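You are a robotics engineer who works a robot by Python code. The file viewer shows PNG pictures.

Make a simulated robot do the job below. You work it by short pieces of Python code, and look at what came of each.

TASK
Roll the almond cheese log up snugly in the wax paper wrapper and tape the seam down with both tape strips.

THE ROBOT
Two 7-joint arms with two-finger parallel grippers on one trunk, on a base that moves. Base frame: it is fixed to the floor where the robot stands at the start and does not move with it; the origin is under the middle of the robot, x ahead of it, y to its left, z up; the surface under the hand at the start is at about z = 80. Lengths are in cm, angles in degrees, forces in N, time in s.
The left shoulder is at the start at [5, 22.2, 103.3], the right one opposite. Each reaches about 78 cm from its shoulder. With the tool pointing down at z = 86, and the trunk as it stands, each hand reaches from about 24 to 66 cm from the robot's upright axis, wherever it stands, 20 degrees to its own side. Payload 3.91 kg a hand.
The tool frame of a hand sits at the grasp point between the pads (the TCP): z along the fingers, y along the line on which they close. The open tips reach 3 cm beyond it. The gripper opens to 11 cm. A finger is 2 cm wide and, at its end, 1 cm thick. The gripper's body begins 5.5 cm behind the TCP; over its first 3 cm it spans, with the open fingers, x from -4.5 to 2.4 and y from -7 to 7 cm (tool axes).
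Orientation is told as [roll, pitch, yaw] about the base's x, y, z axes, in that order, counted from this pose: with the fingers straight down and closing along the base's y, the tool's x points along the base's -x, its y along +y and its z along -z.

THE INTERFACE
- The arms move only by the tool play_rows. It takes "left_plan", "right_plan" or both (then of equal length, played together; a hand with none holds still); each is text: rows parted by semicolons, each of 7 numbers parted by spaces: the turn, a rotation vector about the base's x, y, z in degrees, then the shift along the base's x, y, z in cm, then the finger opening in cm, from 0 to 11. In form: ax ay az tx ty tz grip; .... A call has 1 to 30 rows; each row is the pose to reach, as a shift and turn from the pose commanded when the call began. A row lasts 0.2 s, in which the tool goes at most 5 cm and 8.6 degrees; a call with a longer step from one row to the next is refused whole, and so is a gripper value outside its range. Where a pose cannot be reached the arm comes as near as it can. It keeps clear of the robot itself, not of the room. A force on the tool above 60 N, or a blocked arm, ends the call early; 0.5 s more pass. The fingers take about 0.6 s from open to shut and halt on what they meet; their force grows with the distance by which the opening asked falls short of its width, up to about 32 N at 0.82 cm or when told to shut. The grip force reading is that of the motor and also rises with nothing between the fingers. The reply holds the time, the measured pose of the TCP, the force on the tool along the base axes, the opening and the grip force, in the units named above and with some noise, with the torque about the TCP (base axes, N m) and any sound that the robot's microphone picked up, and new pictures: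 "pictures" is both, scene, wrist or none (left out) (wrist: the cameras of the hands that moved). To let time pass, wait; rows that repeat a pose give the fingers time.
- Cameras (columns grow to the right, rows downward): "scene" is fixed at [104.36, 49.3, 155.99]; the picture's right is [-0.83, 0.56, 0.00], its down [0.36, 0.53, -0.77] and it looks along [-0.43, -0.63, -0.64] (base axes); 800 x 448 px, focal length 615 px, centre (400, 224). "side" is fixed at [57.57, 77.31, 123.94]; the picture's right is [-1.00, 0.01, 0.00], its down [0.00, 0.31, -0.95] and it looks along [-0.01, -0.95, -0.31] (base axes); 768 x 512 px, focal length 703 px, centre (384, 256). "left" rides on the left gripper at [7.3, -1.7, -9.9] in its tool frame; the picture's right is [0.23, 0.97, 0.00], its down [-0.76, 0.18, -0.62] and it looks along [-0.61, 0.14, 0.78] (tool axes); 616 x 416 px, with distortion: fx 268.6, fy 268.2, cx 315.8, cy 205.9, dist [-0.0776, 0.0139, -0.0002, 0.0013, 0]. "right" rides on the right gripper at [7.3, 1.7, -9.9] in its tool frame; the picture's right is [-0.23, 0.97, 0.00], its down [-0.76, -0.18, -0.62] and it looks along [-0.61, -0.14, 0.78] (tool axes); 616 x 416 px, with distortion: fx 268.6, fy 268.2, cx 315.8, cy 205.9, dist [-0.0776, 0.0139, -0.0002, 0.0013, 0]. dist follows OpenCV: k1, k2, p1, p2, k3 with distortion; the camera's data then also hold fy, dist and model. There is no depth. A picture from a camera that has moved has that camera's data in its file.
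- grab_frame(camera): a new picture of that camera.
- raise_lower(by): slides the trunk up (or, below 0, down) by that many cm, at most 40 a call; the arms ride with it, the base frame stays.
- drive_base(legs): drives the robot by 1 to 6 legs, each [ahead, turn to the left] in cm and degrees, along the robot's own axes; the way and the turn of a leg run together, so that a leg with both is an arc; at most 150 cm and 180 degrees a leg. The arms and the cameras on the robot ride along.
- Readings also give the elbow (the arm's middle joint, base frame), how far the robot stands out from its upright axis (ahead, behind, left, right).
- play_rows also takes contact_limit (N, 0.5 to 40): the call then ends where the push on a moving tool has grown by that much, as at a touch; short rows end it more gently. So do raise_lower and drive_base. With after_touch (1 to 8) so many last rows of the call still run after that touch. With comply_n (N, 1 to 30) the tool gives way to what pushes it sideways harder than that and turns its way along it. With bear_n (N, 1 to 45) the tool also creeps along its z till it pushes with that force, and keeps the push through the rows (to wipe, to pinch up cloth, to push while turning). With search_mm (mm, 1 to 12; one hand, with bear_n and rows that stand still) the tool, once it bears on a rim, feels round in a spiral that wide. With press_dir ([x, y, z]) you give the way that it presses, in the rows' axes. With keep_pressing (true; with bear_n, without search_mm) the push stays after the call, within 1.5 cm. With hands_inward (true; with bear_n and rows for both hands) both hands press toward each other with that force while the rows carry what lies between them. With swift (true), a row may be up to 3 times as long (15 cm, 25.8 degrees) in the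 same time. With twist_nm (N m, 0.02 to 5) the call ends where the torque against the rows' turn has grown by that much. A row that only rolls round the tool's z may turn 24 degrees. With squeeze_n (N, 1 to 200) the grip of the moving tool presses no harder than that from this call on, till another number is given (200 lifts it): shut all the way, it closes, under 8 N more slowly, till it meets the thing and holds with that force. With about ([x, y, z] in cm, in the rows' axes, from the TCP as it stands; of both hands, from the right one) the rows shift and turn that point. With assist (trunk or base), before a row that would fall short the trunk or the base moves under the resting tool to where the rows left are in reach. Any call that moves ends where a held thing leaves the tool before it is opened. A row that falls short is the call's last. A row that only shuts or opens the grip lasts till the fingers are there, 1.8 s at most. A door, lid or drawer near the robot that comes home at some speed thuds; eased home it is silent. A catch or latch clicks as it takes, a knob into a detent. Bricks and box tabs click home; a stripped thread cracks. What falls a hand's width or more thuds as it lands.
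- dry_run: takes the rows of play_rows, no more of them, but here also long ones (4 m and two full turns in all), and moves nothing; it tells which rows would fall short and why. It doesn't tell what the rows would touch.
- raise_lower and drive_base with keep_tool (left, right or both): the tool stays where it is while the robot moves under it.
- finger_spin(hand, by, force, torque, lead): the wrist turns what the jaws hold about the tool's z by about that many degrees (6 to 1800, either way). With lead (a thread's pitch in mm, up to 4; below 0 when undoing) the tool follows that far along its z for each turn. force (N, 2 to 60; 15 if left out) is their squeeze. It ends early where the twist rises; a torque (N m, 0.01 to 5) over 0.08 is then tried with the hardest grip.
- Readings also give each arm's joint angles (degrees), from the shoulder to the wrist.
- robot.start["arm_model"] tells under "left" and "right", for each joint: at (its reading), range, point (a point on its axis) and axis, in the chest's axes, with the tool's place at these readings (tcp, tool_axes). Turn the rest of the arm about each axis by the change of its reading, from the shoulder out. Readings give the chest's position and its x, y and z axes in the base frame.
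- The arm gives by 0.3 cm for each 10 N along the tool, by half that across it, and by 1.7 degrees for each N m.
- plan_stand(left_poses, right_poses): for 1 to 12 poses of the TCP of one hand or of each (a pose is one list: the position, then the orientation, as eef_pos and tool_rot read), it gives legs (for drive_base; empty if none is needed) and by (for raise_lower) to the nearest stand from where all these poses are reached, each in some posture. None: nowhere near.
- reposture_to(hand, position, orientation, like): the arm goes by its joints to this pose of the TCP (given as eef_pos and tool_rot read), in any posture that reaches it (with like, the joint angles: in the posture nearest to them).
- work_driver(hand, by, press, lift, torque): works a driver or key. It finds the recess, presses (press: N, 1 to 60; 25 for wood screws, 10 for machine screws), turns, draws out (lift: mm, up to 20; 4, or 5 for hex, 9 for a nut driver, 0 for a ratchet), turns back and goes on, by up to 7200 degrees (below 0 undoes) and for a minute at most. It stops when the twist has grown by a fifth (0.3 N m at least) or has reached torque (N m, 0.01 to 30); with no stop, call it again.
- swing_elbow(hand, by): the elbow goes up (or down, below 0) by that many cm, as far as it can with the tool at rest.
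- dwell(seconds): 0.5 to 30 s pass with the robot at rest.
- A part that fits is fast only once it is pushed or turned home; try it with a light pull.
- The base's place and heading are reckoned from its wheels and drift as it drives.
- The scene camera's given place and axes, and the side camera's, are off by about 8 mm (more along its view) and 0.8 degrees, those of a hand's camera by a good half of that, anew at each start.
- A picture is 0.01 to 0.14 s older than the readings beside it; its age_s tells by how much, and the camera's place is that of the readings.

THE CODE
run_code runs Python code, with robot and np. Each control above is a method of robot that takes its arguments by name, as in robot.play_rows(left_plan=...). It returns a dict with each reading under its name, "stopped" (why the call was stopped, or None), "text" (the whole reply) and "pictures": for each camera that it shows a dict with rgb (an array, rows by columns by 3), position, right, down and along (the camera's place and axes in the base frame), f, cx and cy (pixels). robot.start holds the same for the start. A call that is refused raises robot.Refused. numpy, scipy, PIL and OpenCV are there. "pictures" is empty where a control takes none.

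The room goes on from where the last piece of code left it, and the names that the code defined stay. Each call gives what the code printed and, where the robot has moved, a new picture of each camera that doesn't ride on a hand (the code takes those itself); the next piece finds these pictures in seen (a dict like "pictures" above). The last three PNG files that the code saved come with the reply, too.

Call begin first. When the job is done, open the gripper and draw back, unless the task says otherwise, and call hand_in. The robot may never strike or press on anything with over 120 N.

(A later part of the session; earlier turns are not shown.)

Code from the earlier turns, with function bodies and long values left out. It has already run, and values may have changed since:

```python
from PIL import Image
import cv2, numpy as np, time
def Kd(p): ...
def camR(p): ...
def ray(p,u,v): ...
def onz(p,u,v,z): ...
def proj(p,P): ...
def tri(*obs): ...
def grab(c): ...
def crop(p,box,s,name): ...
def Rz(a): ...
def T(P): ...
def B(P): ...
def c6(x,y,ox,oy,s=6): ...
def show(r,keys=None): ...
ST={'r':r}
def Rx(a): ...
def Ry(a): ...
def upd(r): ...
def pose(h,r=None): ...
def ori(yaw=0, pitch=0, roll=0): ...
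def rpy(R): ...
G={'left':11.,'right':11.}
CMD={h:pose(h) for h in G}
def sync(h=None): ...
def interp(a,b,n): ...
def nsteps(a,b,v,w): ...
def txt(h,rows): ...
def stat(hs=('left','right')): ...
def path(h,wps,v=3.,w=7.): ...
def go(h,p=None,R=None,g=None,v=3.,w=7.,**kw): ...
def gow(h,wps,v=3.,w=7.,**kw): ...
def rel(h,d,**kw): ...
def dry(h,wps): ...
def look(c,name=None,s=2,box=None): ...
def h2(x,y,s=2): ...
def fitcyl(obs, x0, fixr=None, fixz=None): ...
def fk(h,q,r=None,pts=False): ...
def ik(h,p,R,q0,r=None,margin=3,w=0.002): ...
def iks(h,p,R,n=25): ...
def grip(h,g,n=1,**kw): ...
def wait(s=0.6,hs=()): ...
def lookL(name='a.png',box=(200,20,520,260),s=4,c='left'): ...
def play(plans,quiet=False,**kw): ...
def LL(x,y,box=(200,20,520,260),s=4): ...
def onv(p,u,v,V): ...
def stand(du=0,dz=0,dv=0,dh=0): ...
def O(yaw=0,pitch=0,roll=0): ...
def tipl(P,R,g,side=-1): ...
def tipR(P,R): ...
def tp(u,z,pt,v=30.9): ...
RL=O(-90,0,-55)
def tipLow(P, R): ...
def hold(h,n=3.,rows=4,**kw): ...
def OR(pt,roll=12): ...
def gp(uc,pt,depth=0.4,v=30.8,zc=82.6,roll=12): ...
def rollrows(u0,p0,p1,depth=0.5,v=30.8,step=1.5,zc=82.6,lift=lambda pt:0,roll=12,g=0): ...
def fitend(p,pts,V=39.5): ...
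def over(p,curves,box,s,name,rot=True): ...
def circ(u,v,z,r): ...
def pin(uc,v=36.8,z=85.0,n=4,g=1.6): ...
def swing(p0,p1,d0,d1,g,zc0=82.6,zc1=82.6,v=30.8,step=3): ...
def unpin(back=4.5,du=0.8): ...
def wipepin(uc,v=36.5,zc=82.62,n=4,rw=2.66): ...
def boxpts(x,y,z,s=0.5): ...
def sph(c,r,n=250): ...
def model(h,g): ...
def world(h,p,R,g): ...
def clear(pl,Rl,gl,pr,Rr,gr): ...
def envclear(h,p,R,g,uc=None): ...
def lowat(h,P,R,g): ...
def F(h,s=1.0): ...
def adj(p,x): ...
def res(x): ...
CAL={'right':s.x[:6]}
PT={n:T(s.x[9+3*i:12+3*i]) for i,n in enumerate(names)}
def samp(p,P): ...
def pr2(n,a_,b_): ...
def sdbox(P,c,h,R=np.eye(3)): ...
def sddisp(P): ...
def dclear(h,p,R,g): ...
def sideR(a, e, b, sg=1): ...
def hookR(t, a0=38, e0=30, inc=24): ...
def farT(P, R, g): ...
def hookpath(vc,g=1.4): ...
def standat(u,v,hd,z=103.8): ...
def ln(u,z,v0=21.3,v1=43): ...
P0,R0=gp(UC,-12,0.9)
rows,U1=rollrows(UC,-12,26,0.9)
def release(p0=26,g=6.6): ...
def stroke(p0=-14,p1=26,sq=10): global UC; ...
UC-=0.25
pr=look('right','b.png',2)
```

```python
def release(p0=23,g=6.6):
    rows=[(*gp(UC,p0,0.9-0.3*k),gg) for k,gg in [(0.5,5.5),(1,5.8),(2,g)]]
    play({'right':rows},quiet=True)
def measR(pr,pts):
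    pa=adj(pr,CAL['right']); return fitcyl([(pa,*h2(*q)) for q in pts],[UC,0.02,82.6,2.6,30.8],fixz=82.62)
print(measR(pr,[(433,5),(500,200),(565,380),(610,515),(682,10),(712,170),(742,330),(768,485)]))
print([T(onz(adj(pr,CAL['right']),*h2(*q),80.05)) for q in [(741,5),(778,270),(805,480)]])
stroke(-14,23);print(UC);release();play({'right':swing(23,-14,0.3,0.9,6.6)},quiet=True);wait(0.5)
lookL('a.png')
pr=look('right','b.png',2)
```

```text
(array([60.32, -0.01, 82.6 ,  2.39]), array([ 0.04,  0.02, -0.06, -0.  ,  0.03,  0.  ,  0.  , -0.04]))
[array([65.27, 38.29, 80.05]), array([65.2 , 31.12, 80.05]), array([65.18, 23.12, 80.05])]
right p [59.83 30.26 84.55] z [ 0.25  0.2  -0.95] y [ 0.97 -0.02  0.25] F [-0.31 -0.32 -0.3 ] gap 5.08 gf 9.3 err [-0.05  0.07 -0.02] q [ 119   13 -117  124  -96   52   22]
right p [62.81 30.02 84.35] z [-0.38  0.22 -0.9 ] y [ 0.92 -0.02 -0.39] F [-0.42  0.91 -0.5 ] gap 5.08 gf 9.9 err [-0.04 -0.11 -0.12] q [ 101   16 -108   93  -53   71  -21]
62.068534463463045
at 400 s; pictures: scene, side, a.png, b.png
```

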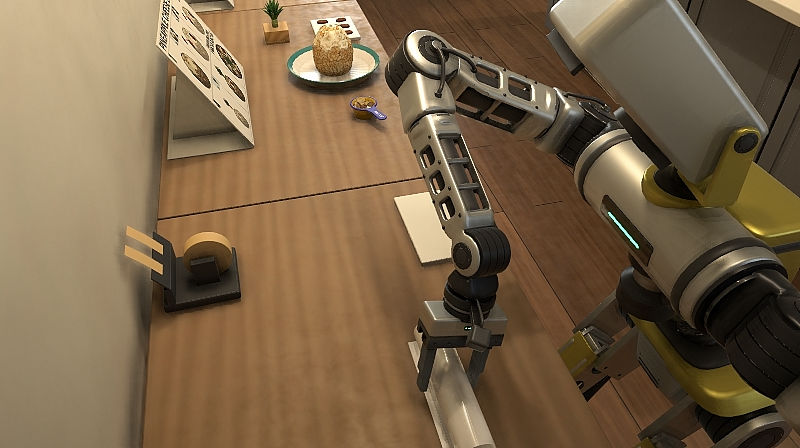

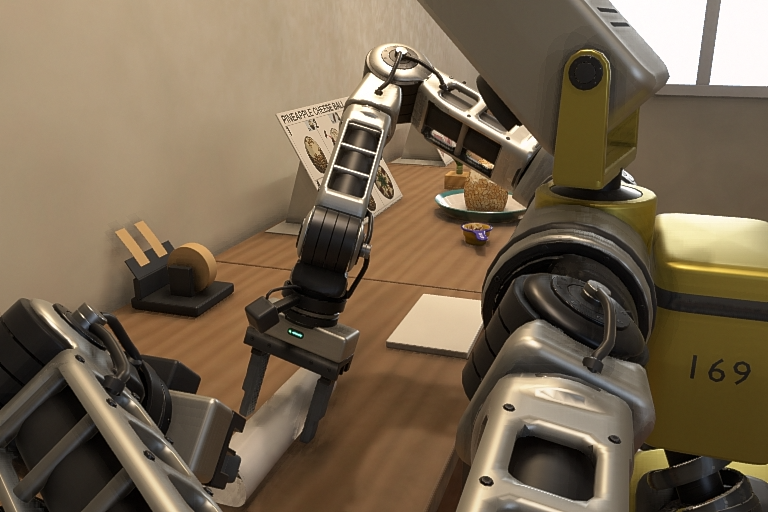

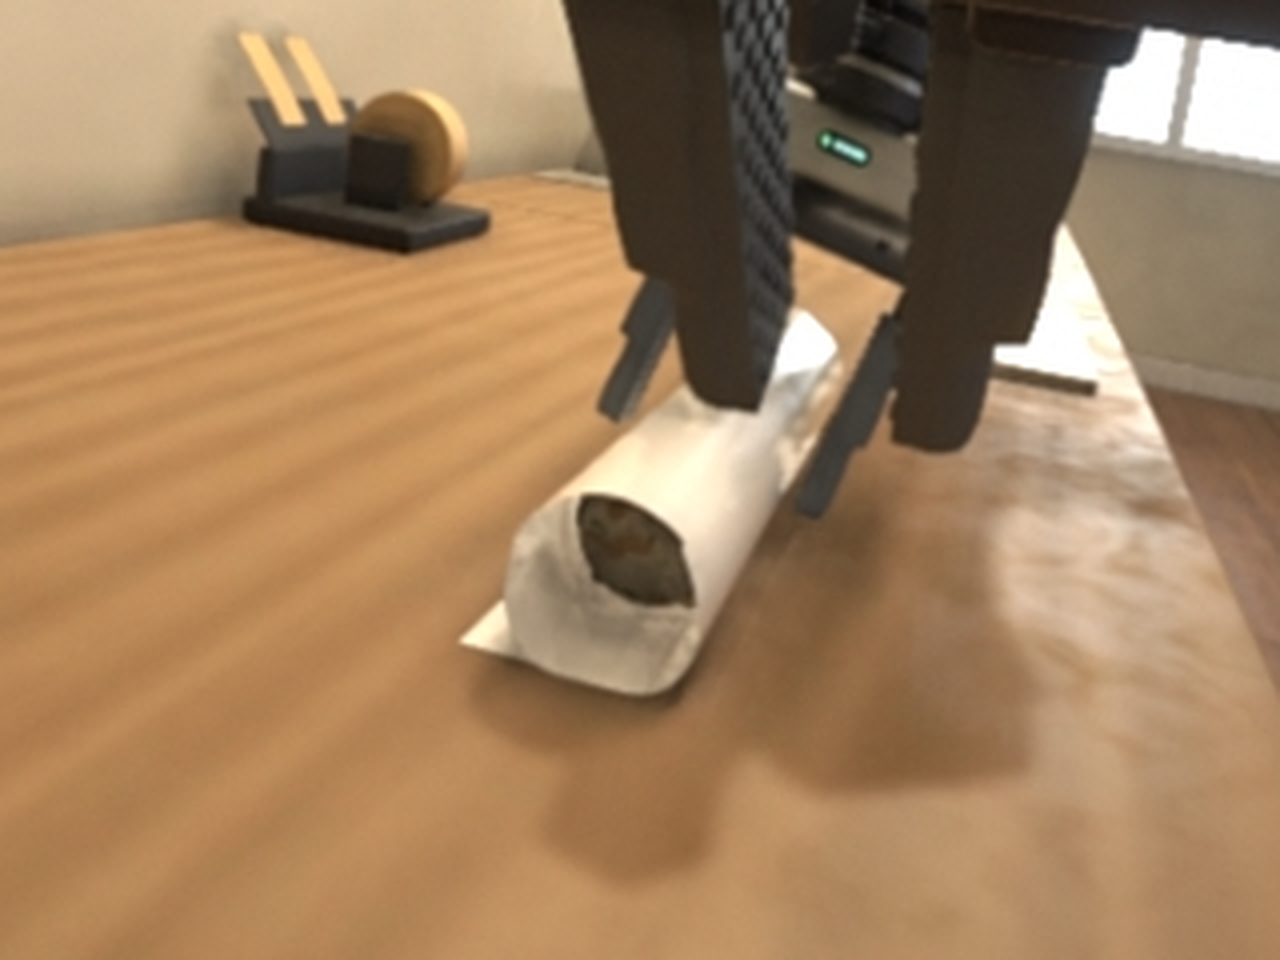

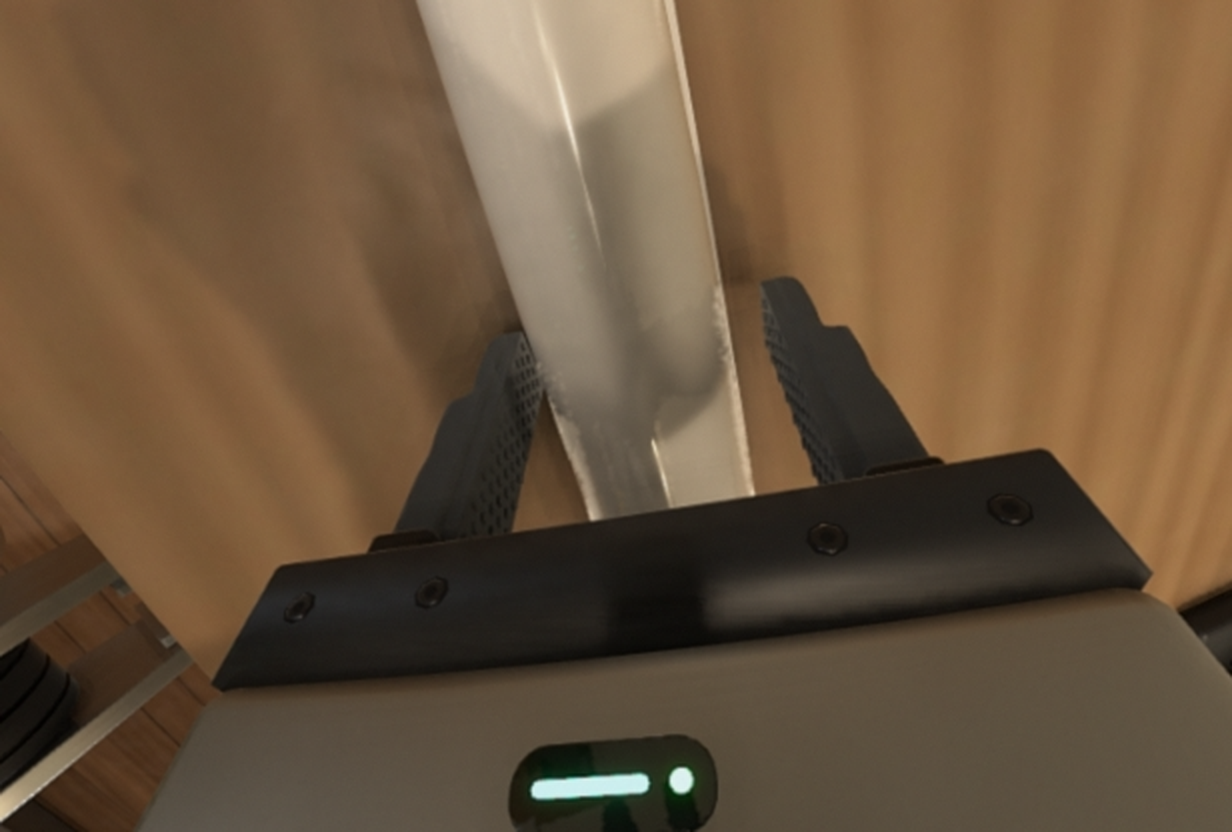

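```python
UC=61.7
p,R=CMD['right']
go('right',p+[0,0,0],R,7.4,quiet=True)
go('right',p-4*R[:,2]+[-0.2,0,0],R,7.4,v=0.8,quiet=True)
go('right',[60,27,96],OR(0),7.4,v=2,quiet=True)
r=robot.drive_base(legs=[[2.2,0],[0,17]]);upd(r);sync();print(r['stopped'],r['text'][:200]);stat()
print(T(r['chest position']),[T(a) for a in r['chest axes']])
```

```text
None clock: 405.7
left_eef_pos: [67.21, 41.39, 93.9]
left_tool_rot: [0.0, -44.8, -92.4]
left_wrist_force: [-0.2, 0.2, -0.9]
left_ft_torque: [-0.01, 0.0, 0.0]
left_finger_gap: 1.61
left_grip_force: 0.1
left
left p [49.75 61.28 93.9 ] z [ 0.2  -0.67 -0.71] y [0.96 0.29 0.  ] F [-0.25  0.12 -0.9 ] gap 1.61 gf 0.1 err [0. 0. 0.] q [ 114   96 -105  127  -48   75  120]
right p [61.12 36.45 95.76] z [-0.05  0.2  -0.98] y [0.96 0.26 0.01] F [ 0.09  0.35 -0.2 ] gap 7.36 gf 0.0 err [0. 0. 0.] q [ 124   26 -104  116  -61   67   -6]
[ 28.76  28.56 103.91] [array([ 0.96,  0.29, -0.  ]), array([-0.29,  0.96,  0.  ]), array([ 0., -0.,  1.])]
at 406 s; pictures: scene, side
```

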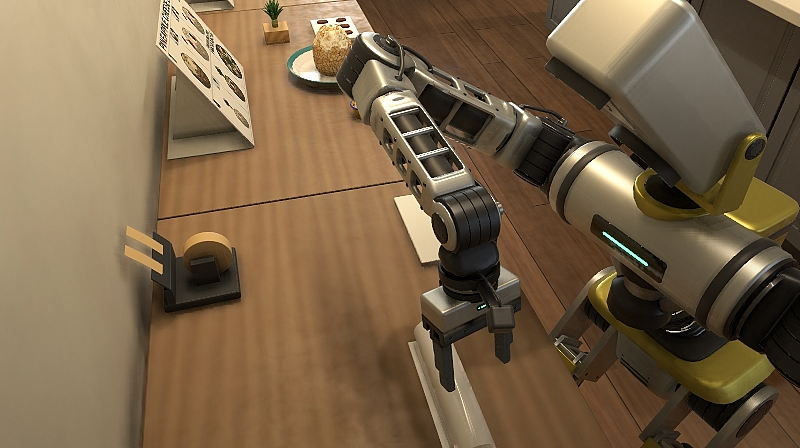

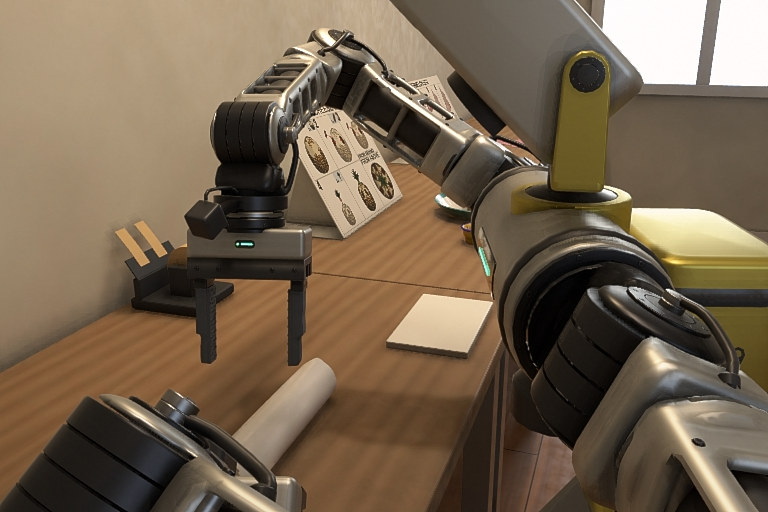

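```python
Z180=Rz(180)
def hookU(vc,g=1.4): return [(p,R@Z180,g) for p,R,g in hookpath(vc,g)]
H=hookU(1.25)
for p,R,g in H: print(p.round(1),dclear('right',p,R,g))
q=np.array(ST['r']['right_joint angles'])
wps=[([75,20,102],ori(-150,-15)),([90,14,101],ori(-215,-30,-15)),(H[0][0]+[-4,4,4],H[0][1])]
for p,R,*_ in wps+H:
    q,e=ik('right',np.array(p,float),R,q);print(q.round().astype(int),round(e,2),fk('right',q,pts=True)[3].round())
print('roll');q=np.array(ST['r']['right_joint angles'])
for u in [61.7,66,72]:
    for pt in [-14,23]:
        p,R=gp(u,pt,0.9);q,e=ik('right',p,R,q);print(u,pt,q.round().astype(int),round(e,2),fk('right',q,pts=True)[3].round(),[clear(tipLow([u,v,85],RL),RL,1.6,p,R,6.6) for v in (36.8,35,34)])
q=np.array(ST['r']['left_joint angles'])
for u in [63,72]:
    q,e=ik('left',tipLow([u,36.8,85],RL),RL,q);print(u,q.round().astype(int),round(e,2),fk('left',q,pts=True)[3].round())
print(RL.round(2))
```

```text
[102.3   6.5  90.9] [ 1.16  2.16  0.42  8.02 10.15]
[102.4   4.2  90.8] [ 1.06  2.06  0.32  5.89 10.05]
[101.9   3.2  90.9] [ 1.56  2.56  0.42  5.05 10.15]
[101.5   2.5  91.2] [ 1.96  2.96  0.86  4.6  10.45]
[101.5   2.4  92. ] [ 2.15  2.65  1.3   5.33 12.42]
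[101.3   2.1  92.8] [ 2.48  2.54  1.8   5.97 14.13]
[101.1   1.7  93.3] [ 2.74  2.57  2.23  6.29 15.24]
[101.    1.2  93.6] [ 2.94  2.83  2.63  6.12 16.3 ]
[ 142   46 -121  112  -70   83   43] 0.0 [ 59.  -7. 120.]
[ 135   39 -132   90  -90   78   98] 0.0 [ 62.  -3. 120.]
[ 117   21 -143   69 -108   81  114] 0.0 [ 67.   7. 115.]
[ 108   22 -144   56 -110   73  109] 0.0 [ 69.   7. 111.]
[ 109   26 -144   58 -112   72  109] 0.0 [ 69.   5. 111.]
[ 110   28 -144   61 -114   72  110] 0.0 [ 68.   4. 112.]
[ 111   29 -144   63 -115   72  110] 0.0 [ 68.   3. 112.]
[ 113   33 -139   61 -107   71  109] 0.0 [ 67.   1. 112.]
[ 114   37 -133   58  -98   70  109] 0.0 [ 67.  -1. 113.]
[ 113   42 -126   55  -89   68  109] 0.0 [ 66.  -3. 112.]
[ 112   47 -119   52  -78   66  109] 0.0 [ 65.  -5. 111.]
roll
61.7 -14 [ 113   33 -115  139 -106   65   35] 0.0 [ 67.   2. 113.] [np.float64(3.43), np.float64(1.83), np.float64(0.95)]
61.7 23 [  96   42 -102  116  -65   70   -3] 0.0 [ 68.  -2. 106.] [np.float64(4.28), np.float64(2.7), np.float64(1.82)]
66 -14 [ 101   40 -104  132 -106   73   22] 0.0 [ 68.  -1. 108.] [np.float64(3.43), np.float64(1.83), np.float64(0.95)]
66 23 [ 88  42 -92 106 -68  79  -8] 0.0 [ 68.  -2. 103.] [np.float64(4.28), np.float64(2.7), np.float64(1.82)]
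72 -14 [  92   42  -95  121 -106   76    7] 0.0 [ 68.  -2. 105.] [np.float64(3.43), np.float64(1.83), np.float64(0.95)]
72 23 [ 83  38 -84  91 -70  87 -17] 0.0 [ 68.  -0. 101.] [np.float64(4.28), np.float64(2.7), np.float64(1.82)]
63 [  90   42 -100  110  -46   43  116] 0.0 [ 45.  76. 103.]
72 [ 87  29 -96  86 -41  54 108] 0.0 [ 49.  71. 102.]
[[ 0.01  1.   -0.02]
 [ 0.57 -0.02 -0.82]
 [-0.82 -0.   -0.57]]
at 406 s; pictures: none, as the robot has not moved
```

```python
gow('right',[(wps[0][0],wps[0][1],3),(wps[1][0],wps[1][1],1.4),(wps[2][0],wps[2][1],1.4)],v=2.5,w=6)
p1=look('right','a.png',2)
dry('right',[(p,R) for p,R,g in H])
```

```text
right p [98.42 10.69 95.06] z [ 0.54 -0.68 -0.5 ] y [-0.79 -0.62 -0.  ] F [-0.54  0.34 -0.7 ] gap 1.4 gf 0.0 err [0.08 0.23 0.13] q [ 110   28 -126   69 -122   90  110]
every row is in reach
at 413 s; pictures: scene, side, a.png
```

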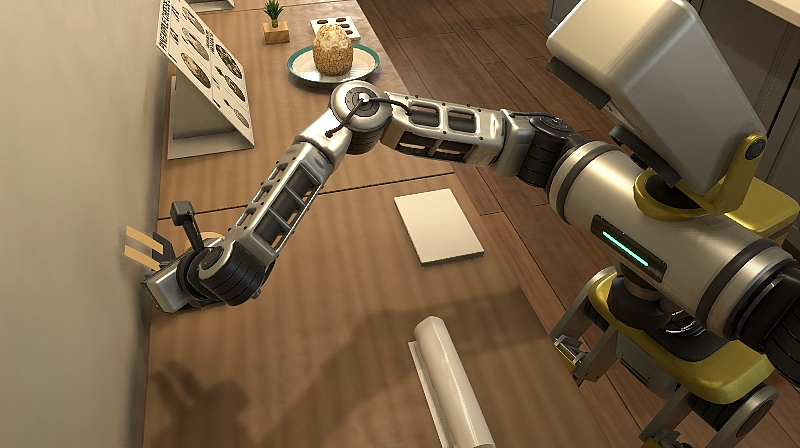

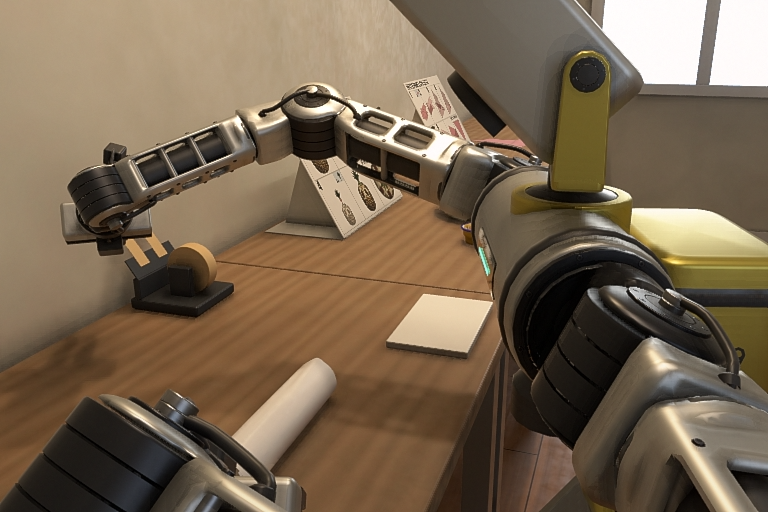

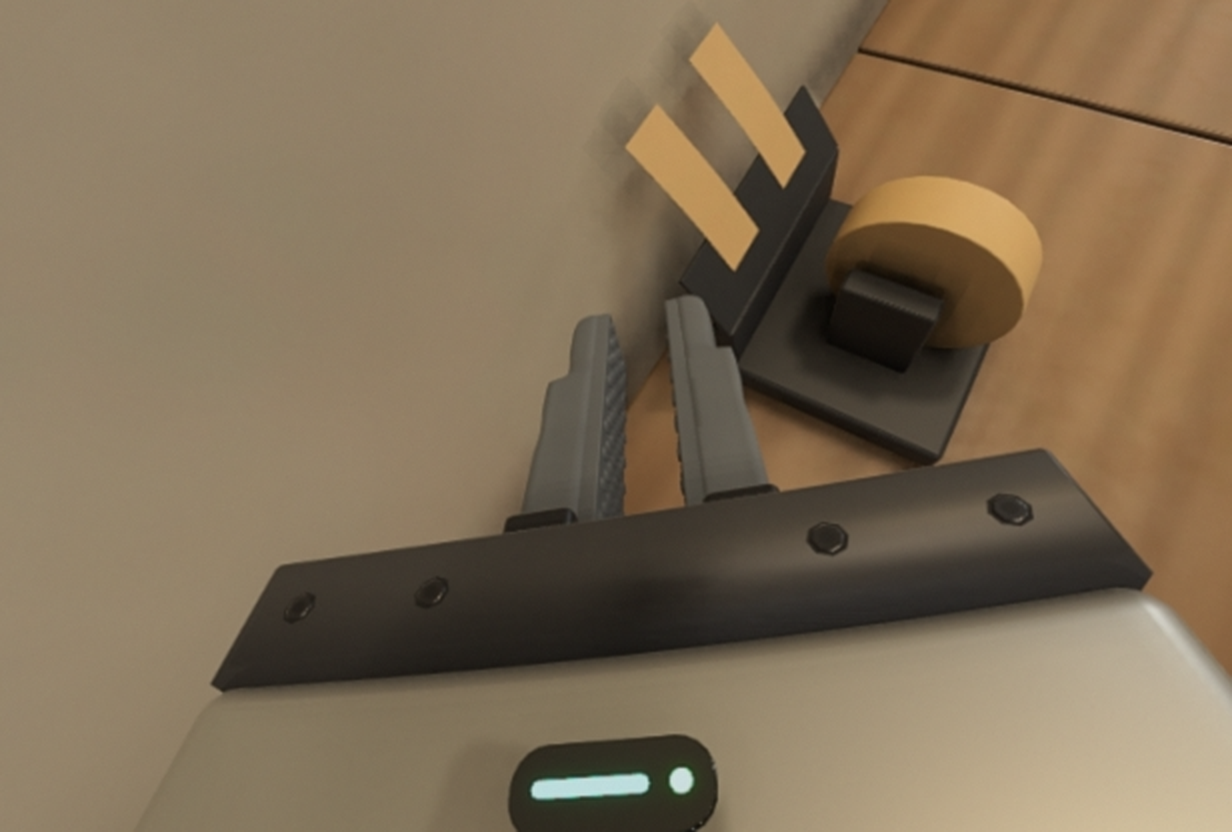

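```python
go('right',H[0][0]+[-1.2,2.0,0.6],H[0][1],v=1,w=4);wait(0.5)
p2=look('right','a.png',2)
gow('right',[(wps[2][0]+[0,0,2],wps[2][1]),(H[-1][0]+[-1.5,0,4.5],H[-1][1])],v=1.5,w=4);wait(0.5)
p3=look('right','b.png',2)
```

```text
right p [101.31   8.59  91.6 ] z [ 0.54 -0.68 -0.5 ] y [-0.79 -0.62 -0.  ] F [ 0.17 -0.47 -0.1 ] gap 1.4 gf 0.1 err [0.16 0.13 0.07] q [ 103   28 -124   60 -126   84  107]
right p [99.62  1.55 97.99] z [ 0.41 -0.   -0.91] y [-0.91  0.   -0.41] F [0.47 0.48 0.  ] gap 1.4 gf 0.1 err [ 0.08  0.3  -0.07] q [107  51 -97  55 -93  79 111]
at 420 s; pictures: scene, side, a.png, b.png
```

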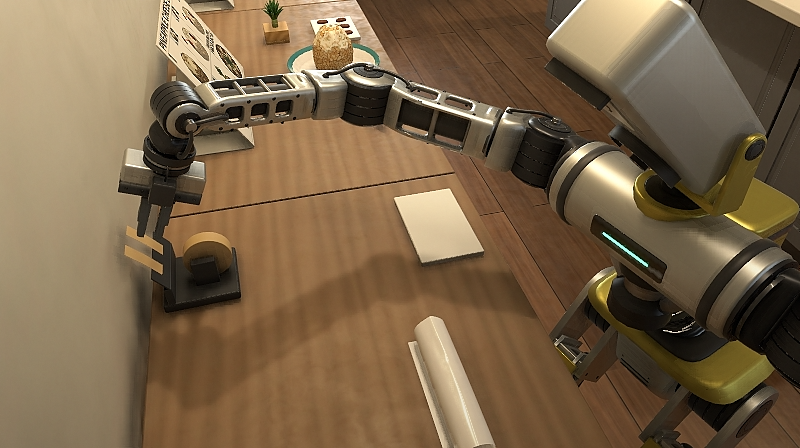

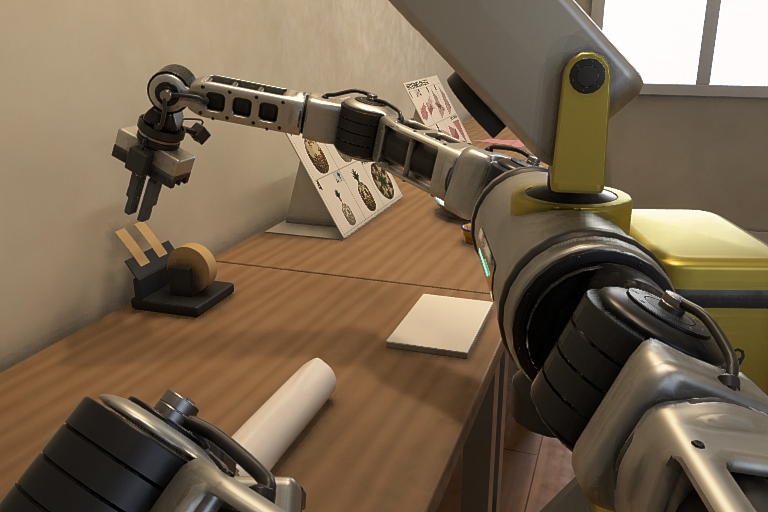

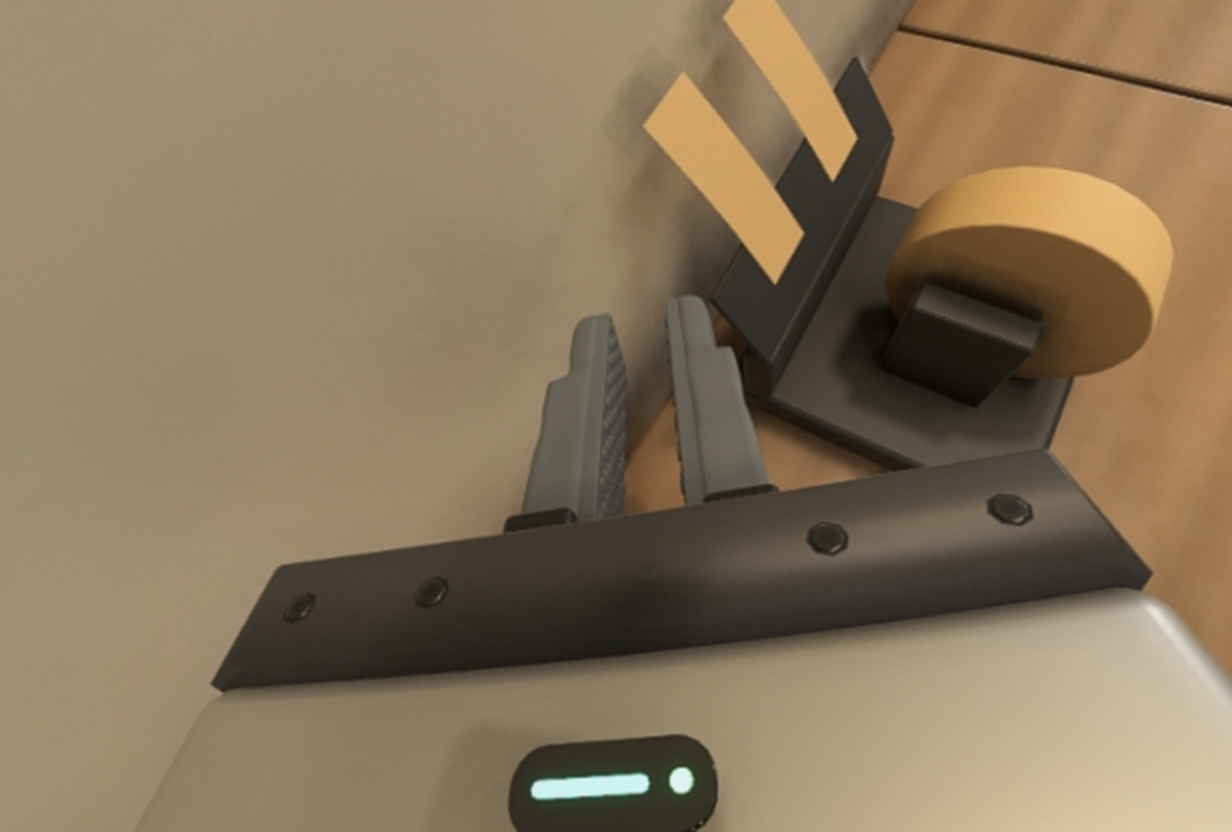

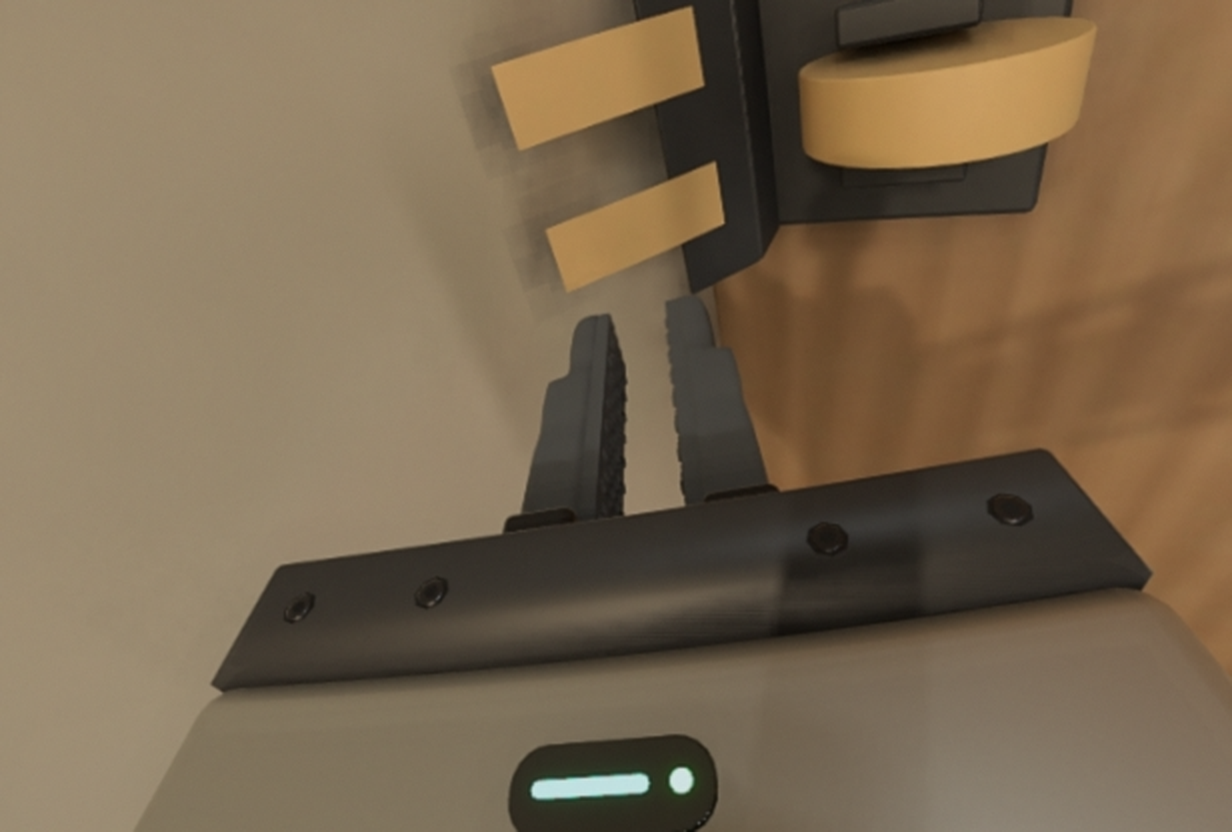

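```python
A1,A2,A3=[adj(p,CAL['right']) for p in (p1,p2,p3)]
cor={'s1TL':[(625,147),(642,125),(568,292)],'s1TR':[(657,104),(682,71),(546,229)],'s1BL':[(734,270),(776,284),(724,222)],'s1BR':[(759,231),(804,233),(715,162)],
's2TL':[(689,60),(723,18),(520,150)],'s2TR':[(717,23),None,(492,67)],'s2BL':[(783,188),(833,182),(704,85)],'s2BR':[(805,152),(857,138),(692,6)],'plTL':[(680,283),(711,298),(691,293)]}
PT2={}
for k,v in cor.items():
    X,e=tri(*[(a,*h2(*q)) for a,q in zip((A1,A2,A3),v) if q]);PT2[k]=T(X);print(k,T(X),e,PT.get(k))
# check the finger model in the picture
p,R=pose('right');g=1.4
def fing(p,R,g):
    out=[]
    for s in (1,-1):
        c=[(1,s*g/2,-3),(1,s*g/2,3),(-1,s*g/2,3),(-1,s*(g/2+1),3),(1,s*(g/2+1),3),(1,s*g/2,3)]
        out.append((np.array(c)@R.T+p,'red'))
    return out
over(A3,fing(p,R,g),(230,80,420,270),5,'a.png',rot=False)
```

```text
s1TL [105.36   1.61  92.32] [0.04, 0.08, 0.04] [105.76   2.14  92.11]
s1TR [105.39  -0.73  92.29] [0.06, 0.07, 0.01] [105.78  -0.25  92.14]
s1BL [101.17   1.54  86.92] [0.02, 0.06, 0.04] [101.38   2.08  86.67]
s1BR [101.17  -0.75  86.91] [0.07, 0.09, 0.02] [101.54  -0.33  86.58]
s2TL [105.4   -3.29  92.27] [0.04, 0.05, 0.02] [105.92  -2.86  92.07]
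s2TR [105.36  -5.62  92.31] [0.02, 0.02] [105.93  -5.23  92.11]
s2BL [101.22  -3.33  86.88] [0.03, 0.07, 0.05] None
s2BR [101.23  -5.68  86.87] [0.05, 0.1, 0.05] [101.55  -5.3   86.7 ]
plTL [102.37   3.8   88.42] [0.08, 0.07, 0.02] [102.68   4.34  88.14]
at 420 s; pictures: a.png
```

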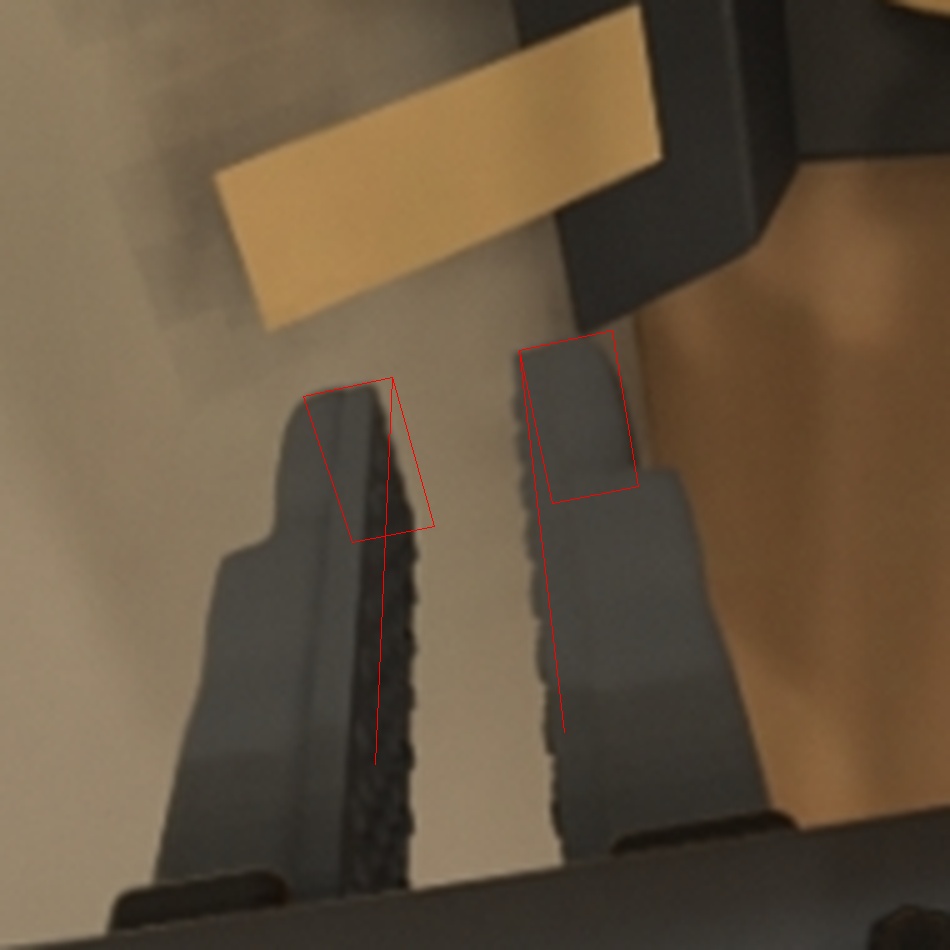

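```python
DD=np.array([-0.35,-0.45,0.22])
P0,R0=gp(UC,-5,0.9)
gow('right',[([90,8,102],ori(-215,-25),3),([75,20,101],ori(-150,-12),5),(P0+[0,0,8],R0,7.2)],v=2.5,w=6)
RV=ori(-90,0,-45)
go('left',[62,54,92.5],RV,v=2,w=4)
wait(0.5)
pr=look('right','a.png',2);pl=lookL('b.png')
```

```text
right p [61.51 30.29 92.73] z [ 0.09  0.2  -0.98] y [ 1.   -0.02  0.09] F [ 0.2  -0.57  0.5 ] gap 7.28 gf 0.1 err [0.   0.11 0.1 ] q [108  40 -91 131 -81  80  19]
left p [61.76 54.06 92.42] z [-0.   -0.7  -0.71] y [ 1. -0. -0.] F [-0.47 -0.48  0.2 ] gap 1.61 gf 0.0 err [-0.24  0.06 -0.08] q [ 105   60 -105  106  -41   67  108]
at 430 s; pictures: scene, side, a.png, b.png
```

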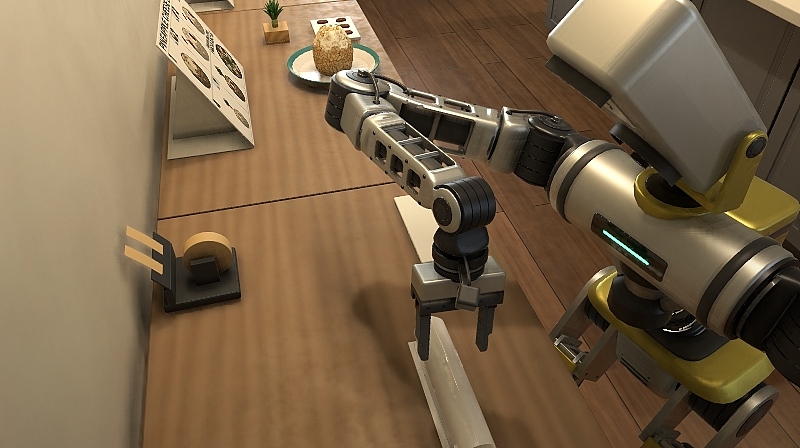

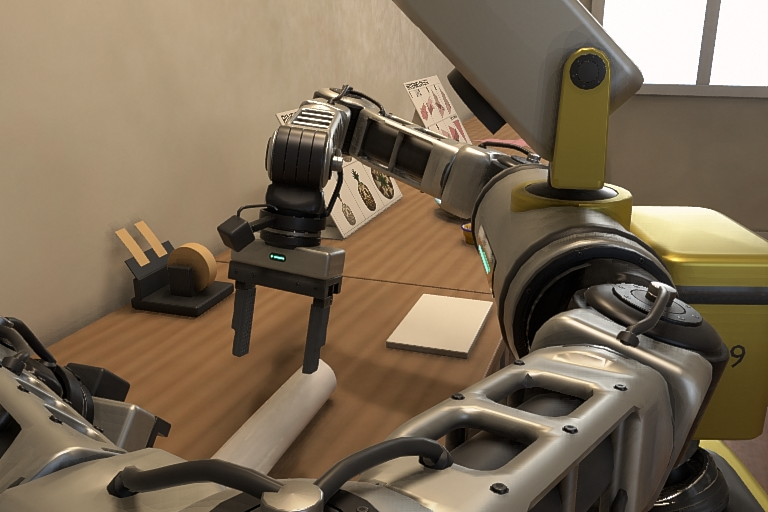

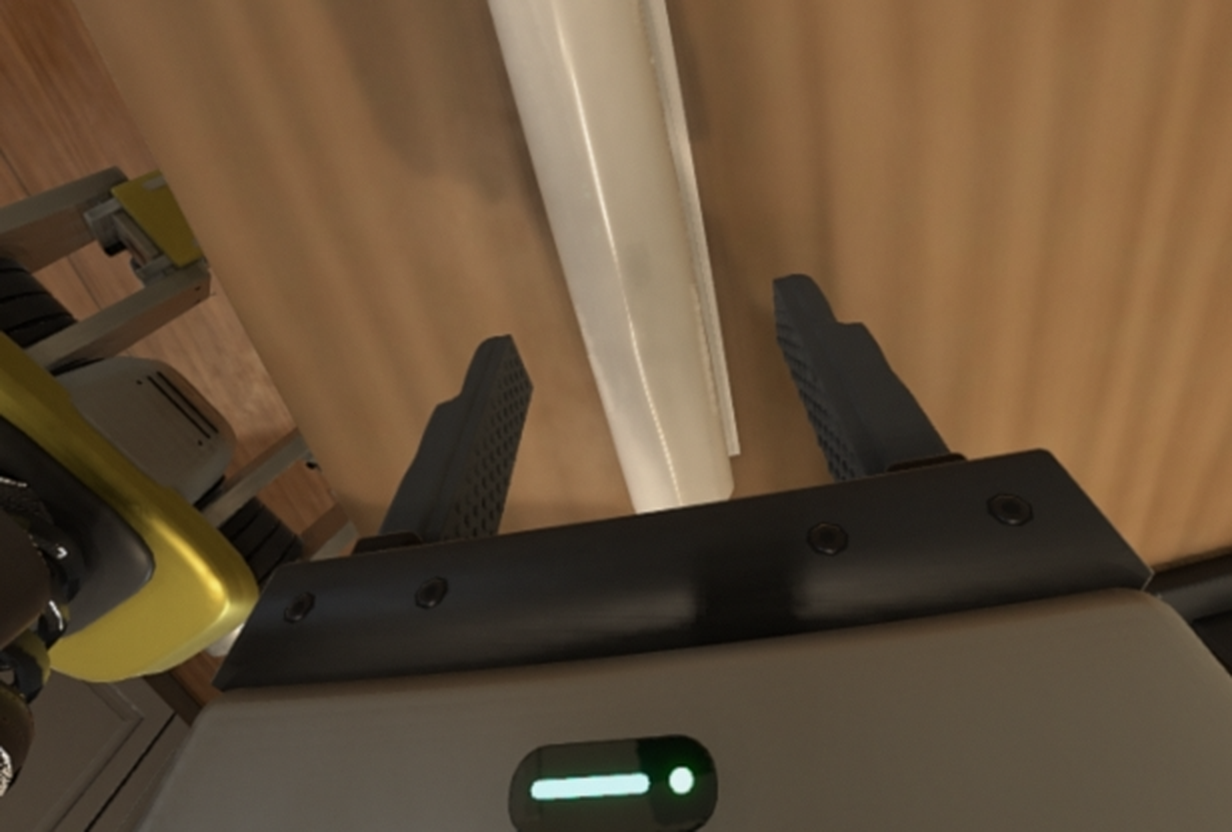

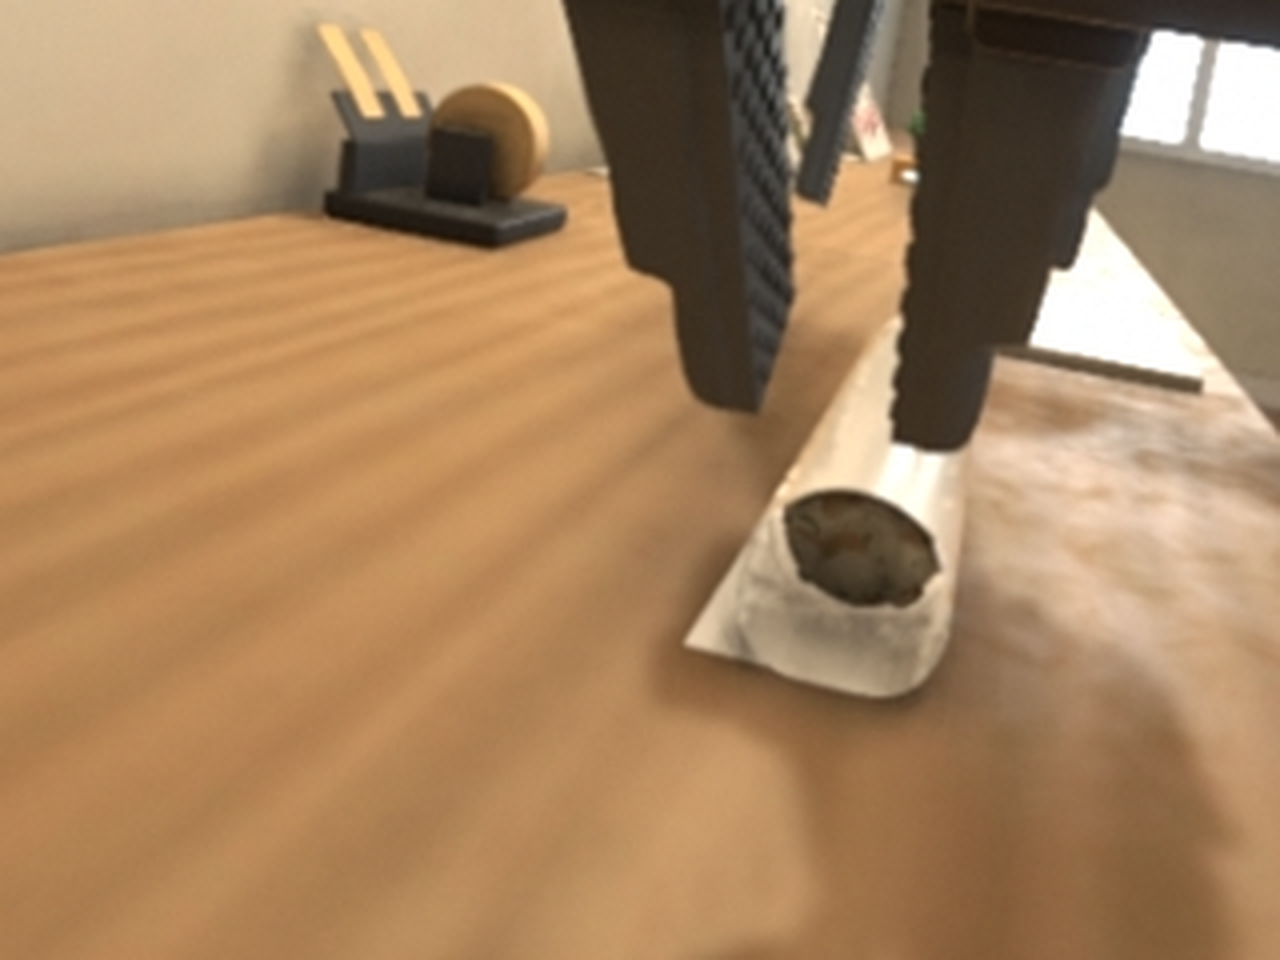

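```python
pa=adj(pr,CAL['right'])
pts=[(490,5),(545,200),(590,360),(634,510),(641,5),(672,170),(702,330),(731,485)]
print(measR(pr,pts))
print([T(onz(pa,*h2(*q),80.05)) for q in [(665,5),(702,250),(740,453)]])
print(T(ST['r']['chest position']))
crop(pl,(280,60,400,180),8,'a.png')
Image.open('a.png').rotate(180).save('a.png')
```

```text
(array([61.67,  0.01, 82.55,  2.41]), array([ 0.01, -0.  ,  0.02, -0.03,  0.03, -0.01, -0.02,  0.  ]))
[array([65.39, 40.27, 80.05]), array([64.96, 30.99, 80.05]), array([64.94, 20.4 , 80.05])]
[ 28.8   28.35 104.24]
at 430 s; pictures: a.png
```

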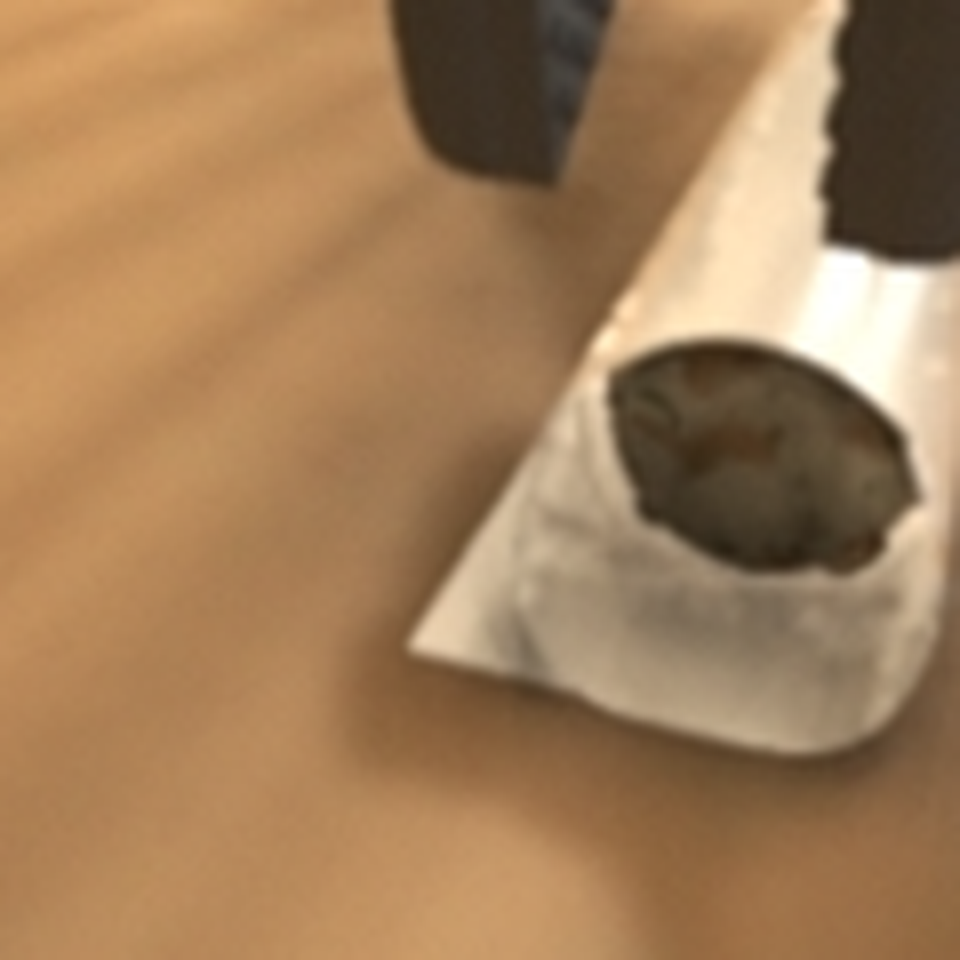

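```python
UC=61.7;VG=30.4;VP=36.0
def gq(pt,d=0.9,u=None,zc=82.6): return gp(UC if u is None else u,pt,d,VG,zc)
P0,R0=gq(-14)
gow('right',[(P0-3*R0[:,2],R0,6.8)],v=1.5,w=4,quiet=True)
gow('right',[(P0,R0,6.8)],v=0.6)
def closeR(sq=10):
    grip('right',5.8,1,squeeze_n=sq,quiet=True)
    grip('right',0,3,squeeze_n=sq)
closeR()
def lt(u,z,v=None): return tipLow([u,VP if v is None else v,z],RL)
gow('left',[(lt(UC,88.5,42),RL,1.6),(lt(UC,86.5),RL,1.6)],v=1.2,w=4)
go('left',lt(UC,85.5),v=0.3)
def rollboth(p0,p1,zh):
    global UC
    rows,U1=rollrows(UC,p0,p1,0.9,v=VG)
    us=np.linspace(UC,U1,len(rows)+1)[1:]
    play({'right':rows,'left':[(lt(u,zh),RL,1.6) for u in us]});UC=U1
rollboth(-14,23,85.5);print(UC)
lookL('a.png',(150,20,560,300),3);look('right','b.png',2)
```

```text
right p [61.22 29.87 84.59] z [ 0.24  0.2  -0.95] y [ 0.97 -0.02  0.24] F [-0.65  1.26 -0.2 ] gap 6.77 gf 0.2 err [0.02 0.09 0.02] q [  99   37 -102  139 -109   77   31]
right p [61.2  29.88 84.58] z [ 0.24  0.2  -0.95] y [ 0.97 -0.02  0.24] F [-1.51 -0.21  0.5 ] gap 5.06 gf 9.0 err [0.01 0.09 0.01] q [  99   37 -102  139 -109   77   31]
left p [61.72 37.85 88.88] z [-0.01 -0.82 -0.58] y [ 1.   -0.02 -0.  ] F [ 0.57 -0.12 -0.1 ] gap 1.61 gf 0.1 err [-0.02 -0.04 -0.16] q [  96   42 -106  114  -41   39  116]
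left p [61.58 37.98 87.91] z [-0.01 -0.82 -0.57] y [ 1.   -0.02  0.  ] F [ 0.29 -0.53 -0.1 ] gap 1.61 gf 0.1 err [-0.16  0.09 -0.13] q [  95   42 -107  114  -42   38  115]
right p [64.2  29.83 84.46] z [-0.38  0.21 -0.9 ] y [ 0.92 -0.02 -0.39] F [ 0.48 -0.15  1.4 ] gap 5.09 gf 10.5 err [ 0.04  0.1  -0.01] q [ 90  43 -96 112 -68  75  -4]
left p [63.34 38.02 87.96] z [-0.02 -0.82 -0.57] y [ 1.   -0.02  0.  ] F [ 0.66  0.23 -0.1 ] gap 1.61 gf 0.1 err [-0.08  0.14 -0.08] q [  94   40 -106  110  -40   40  113]
63.379006740418546
at 445 s; pictures: scene, side, a.png, b.png
```

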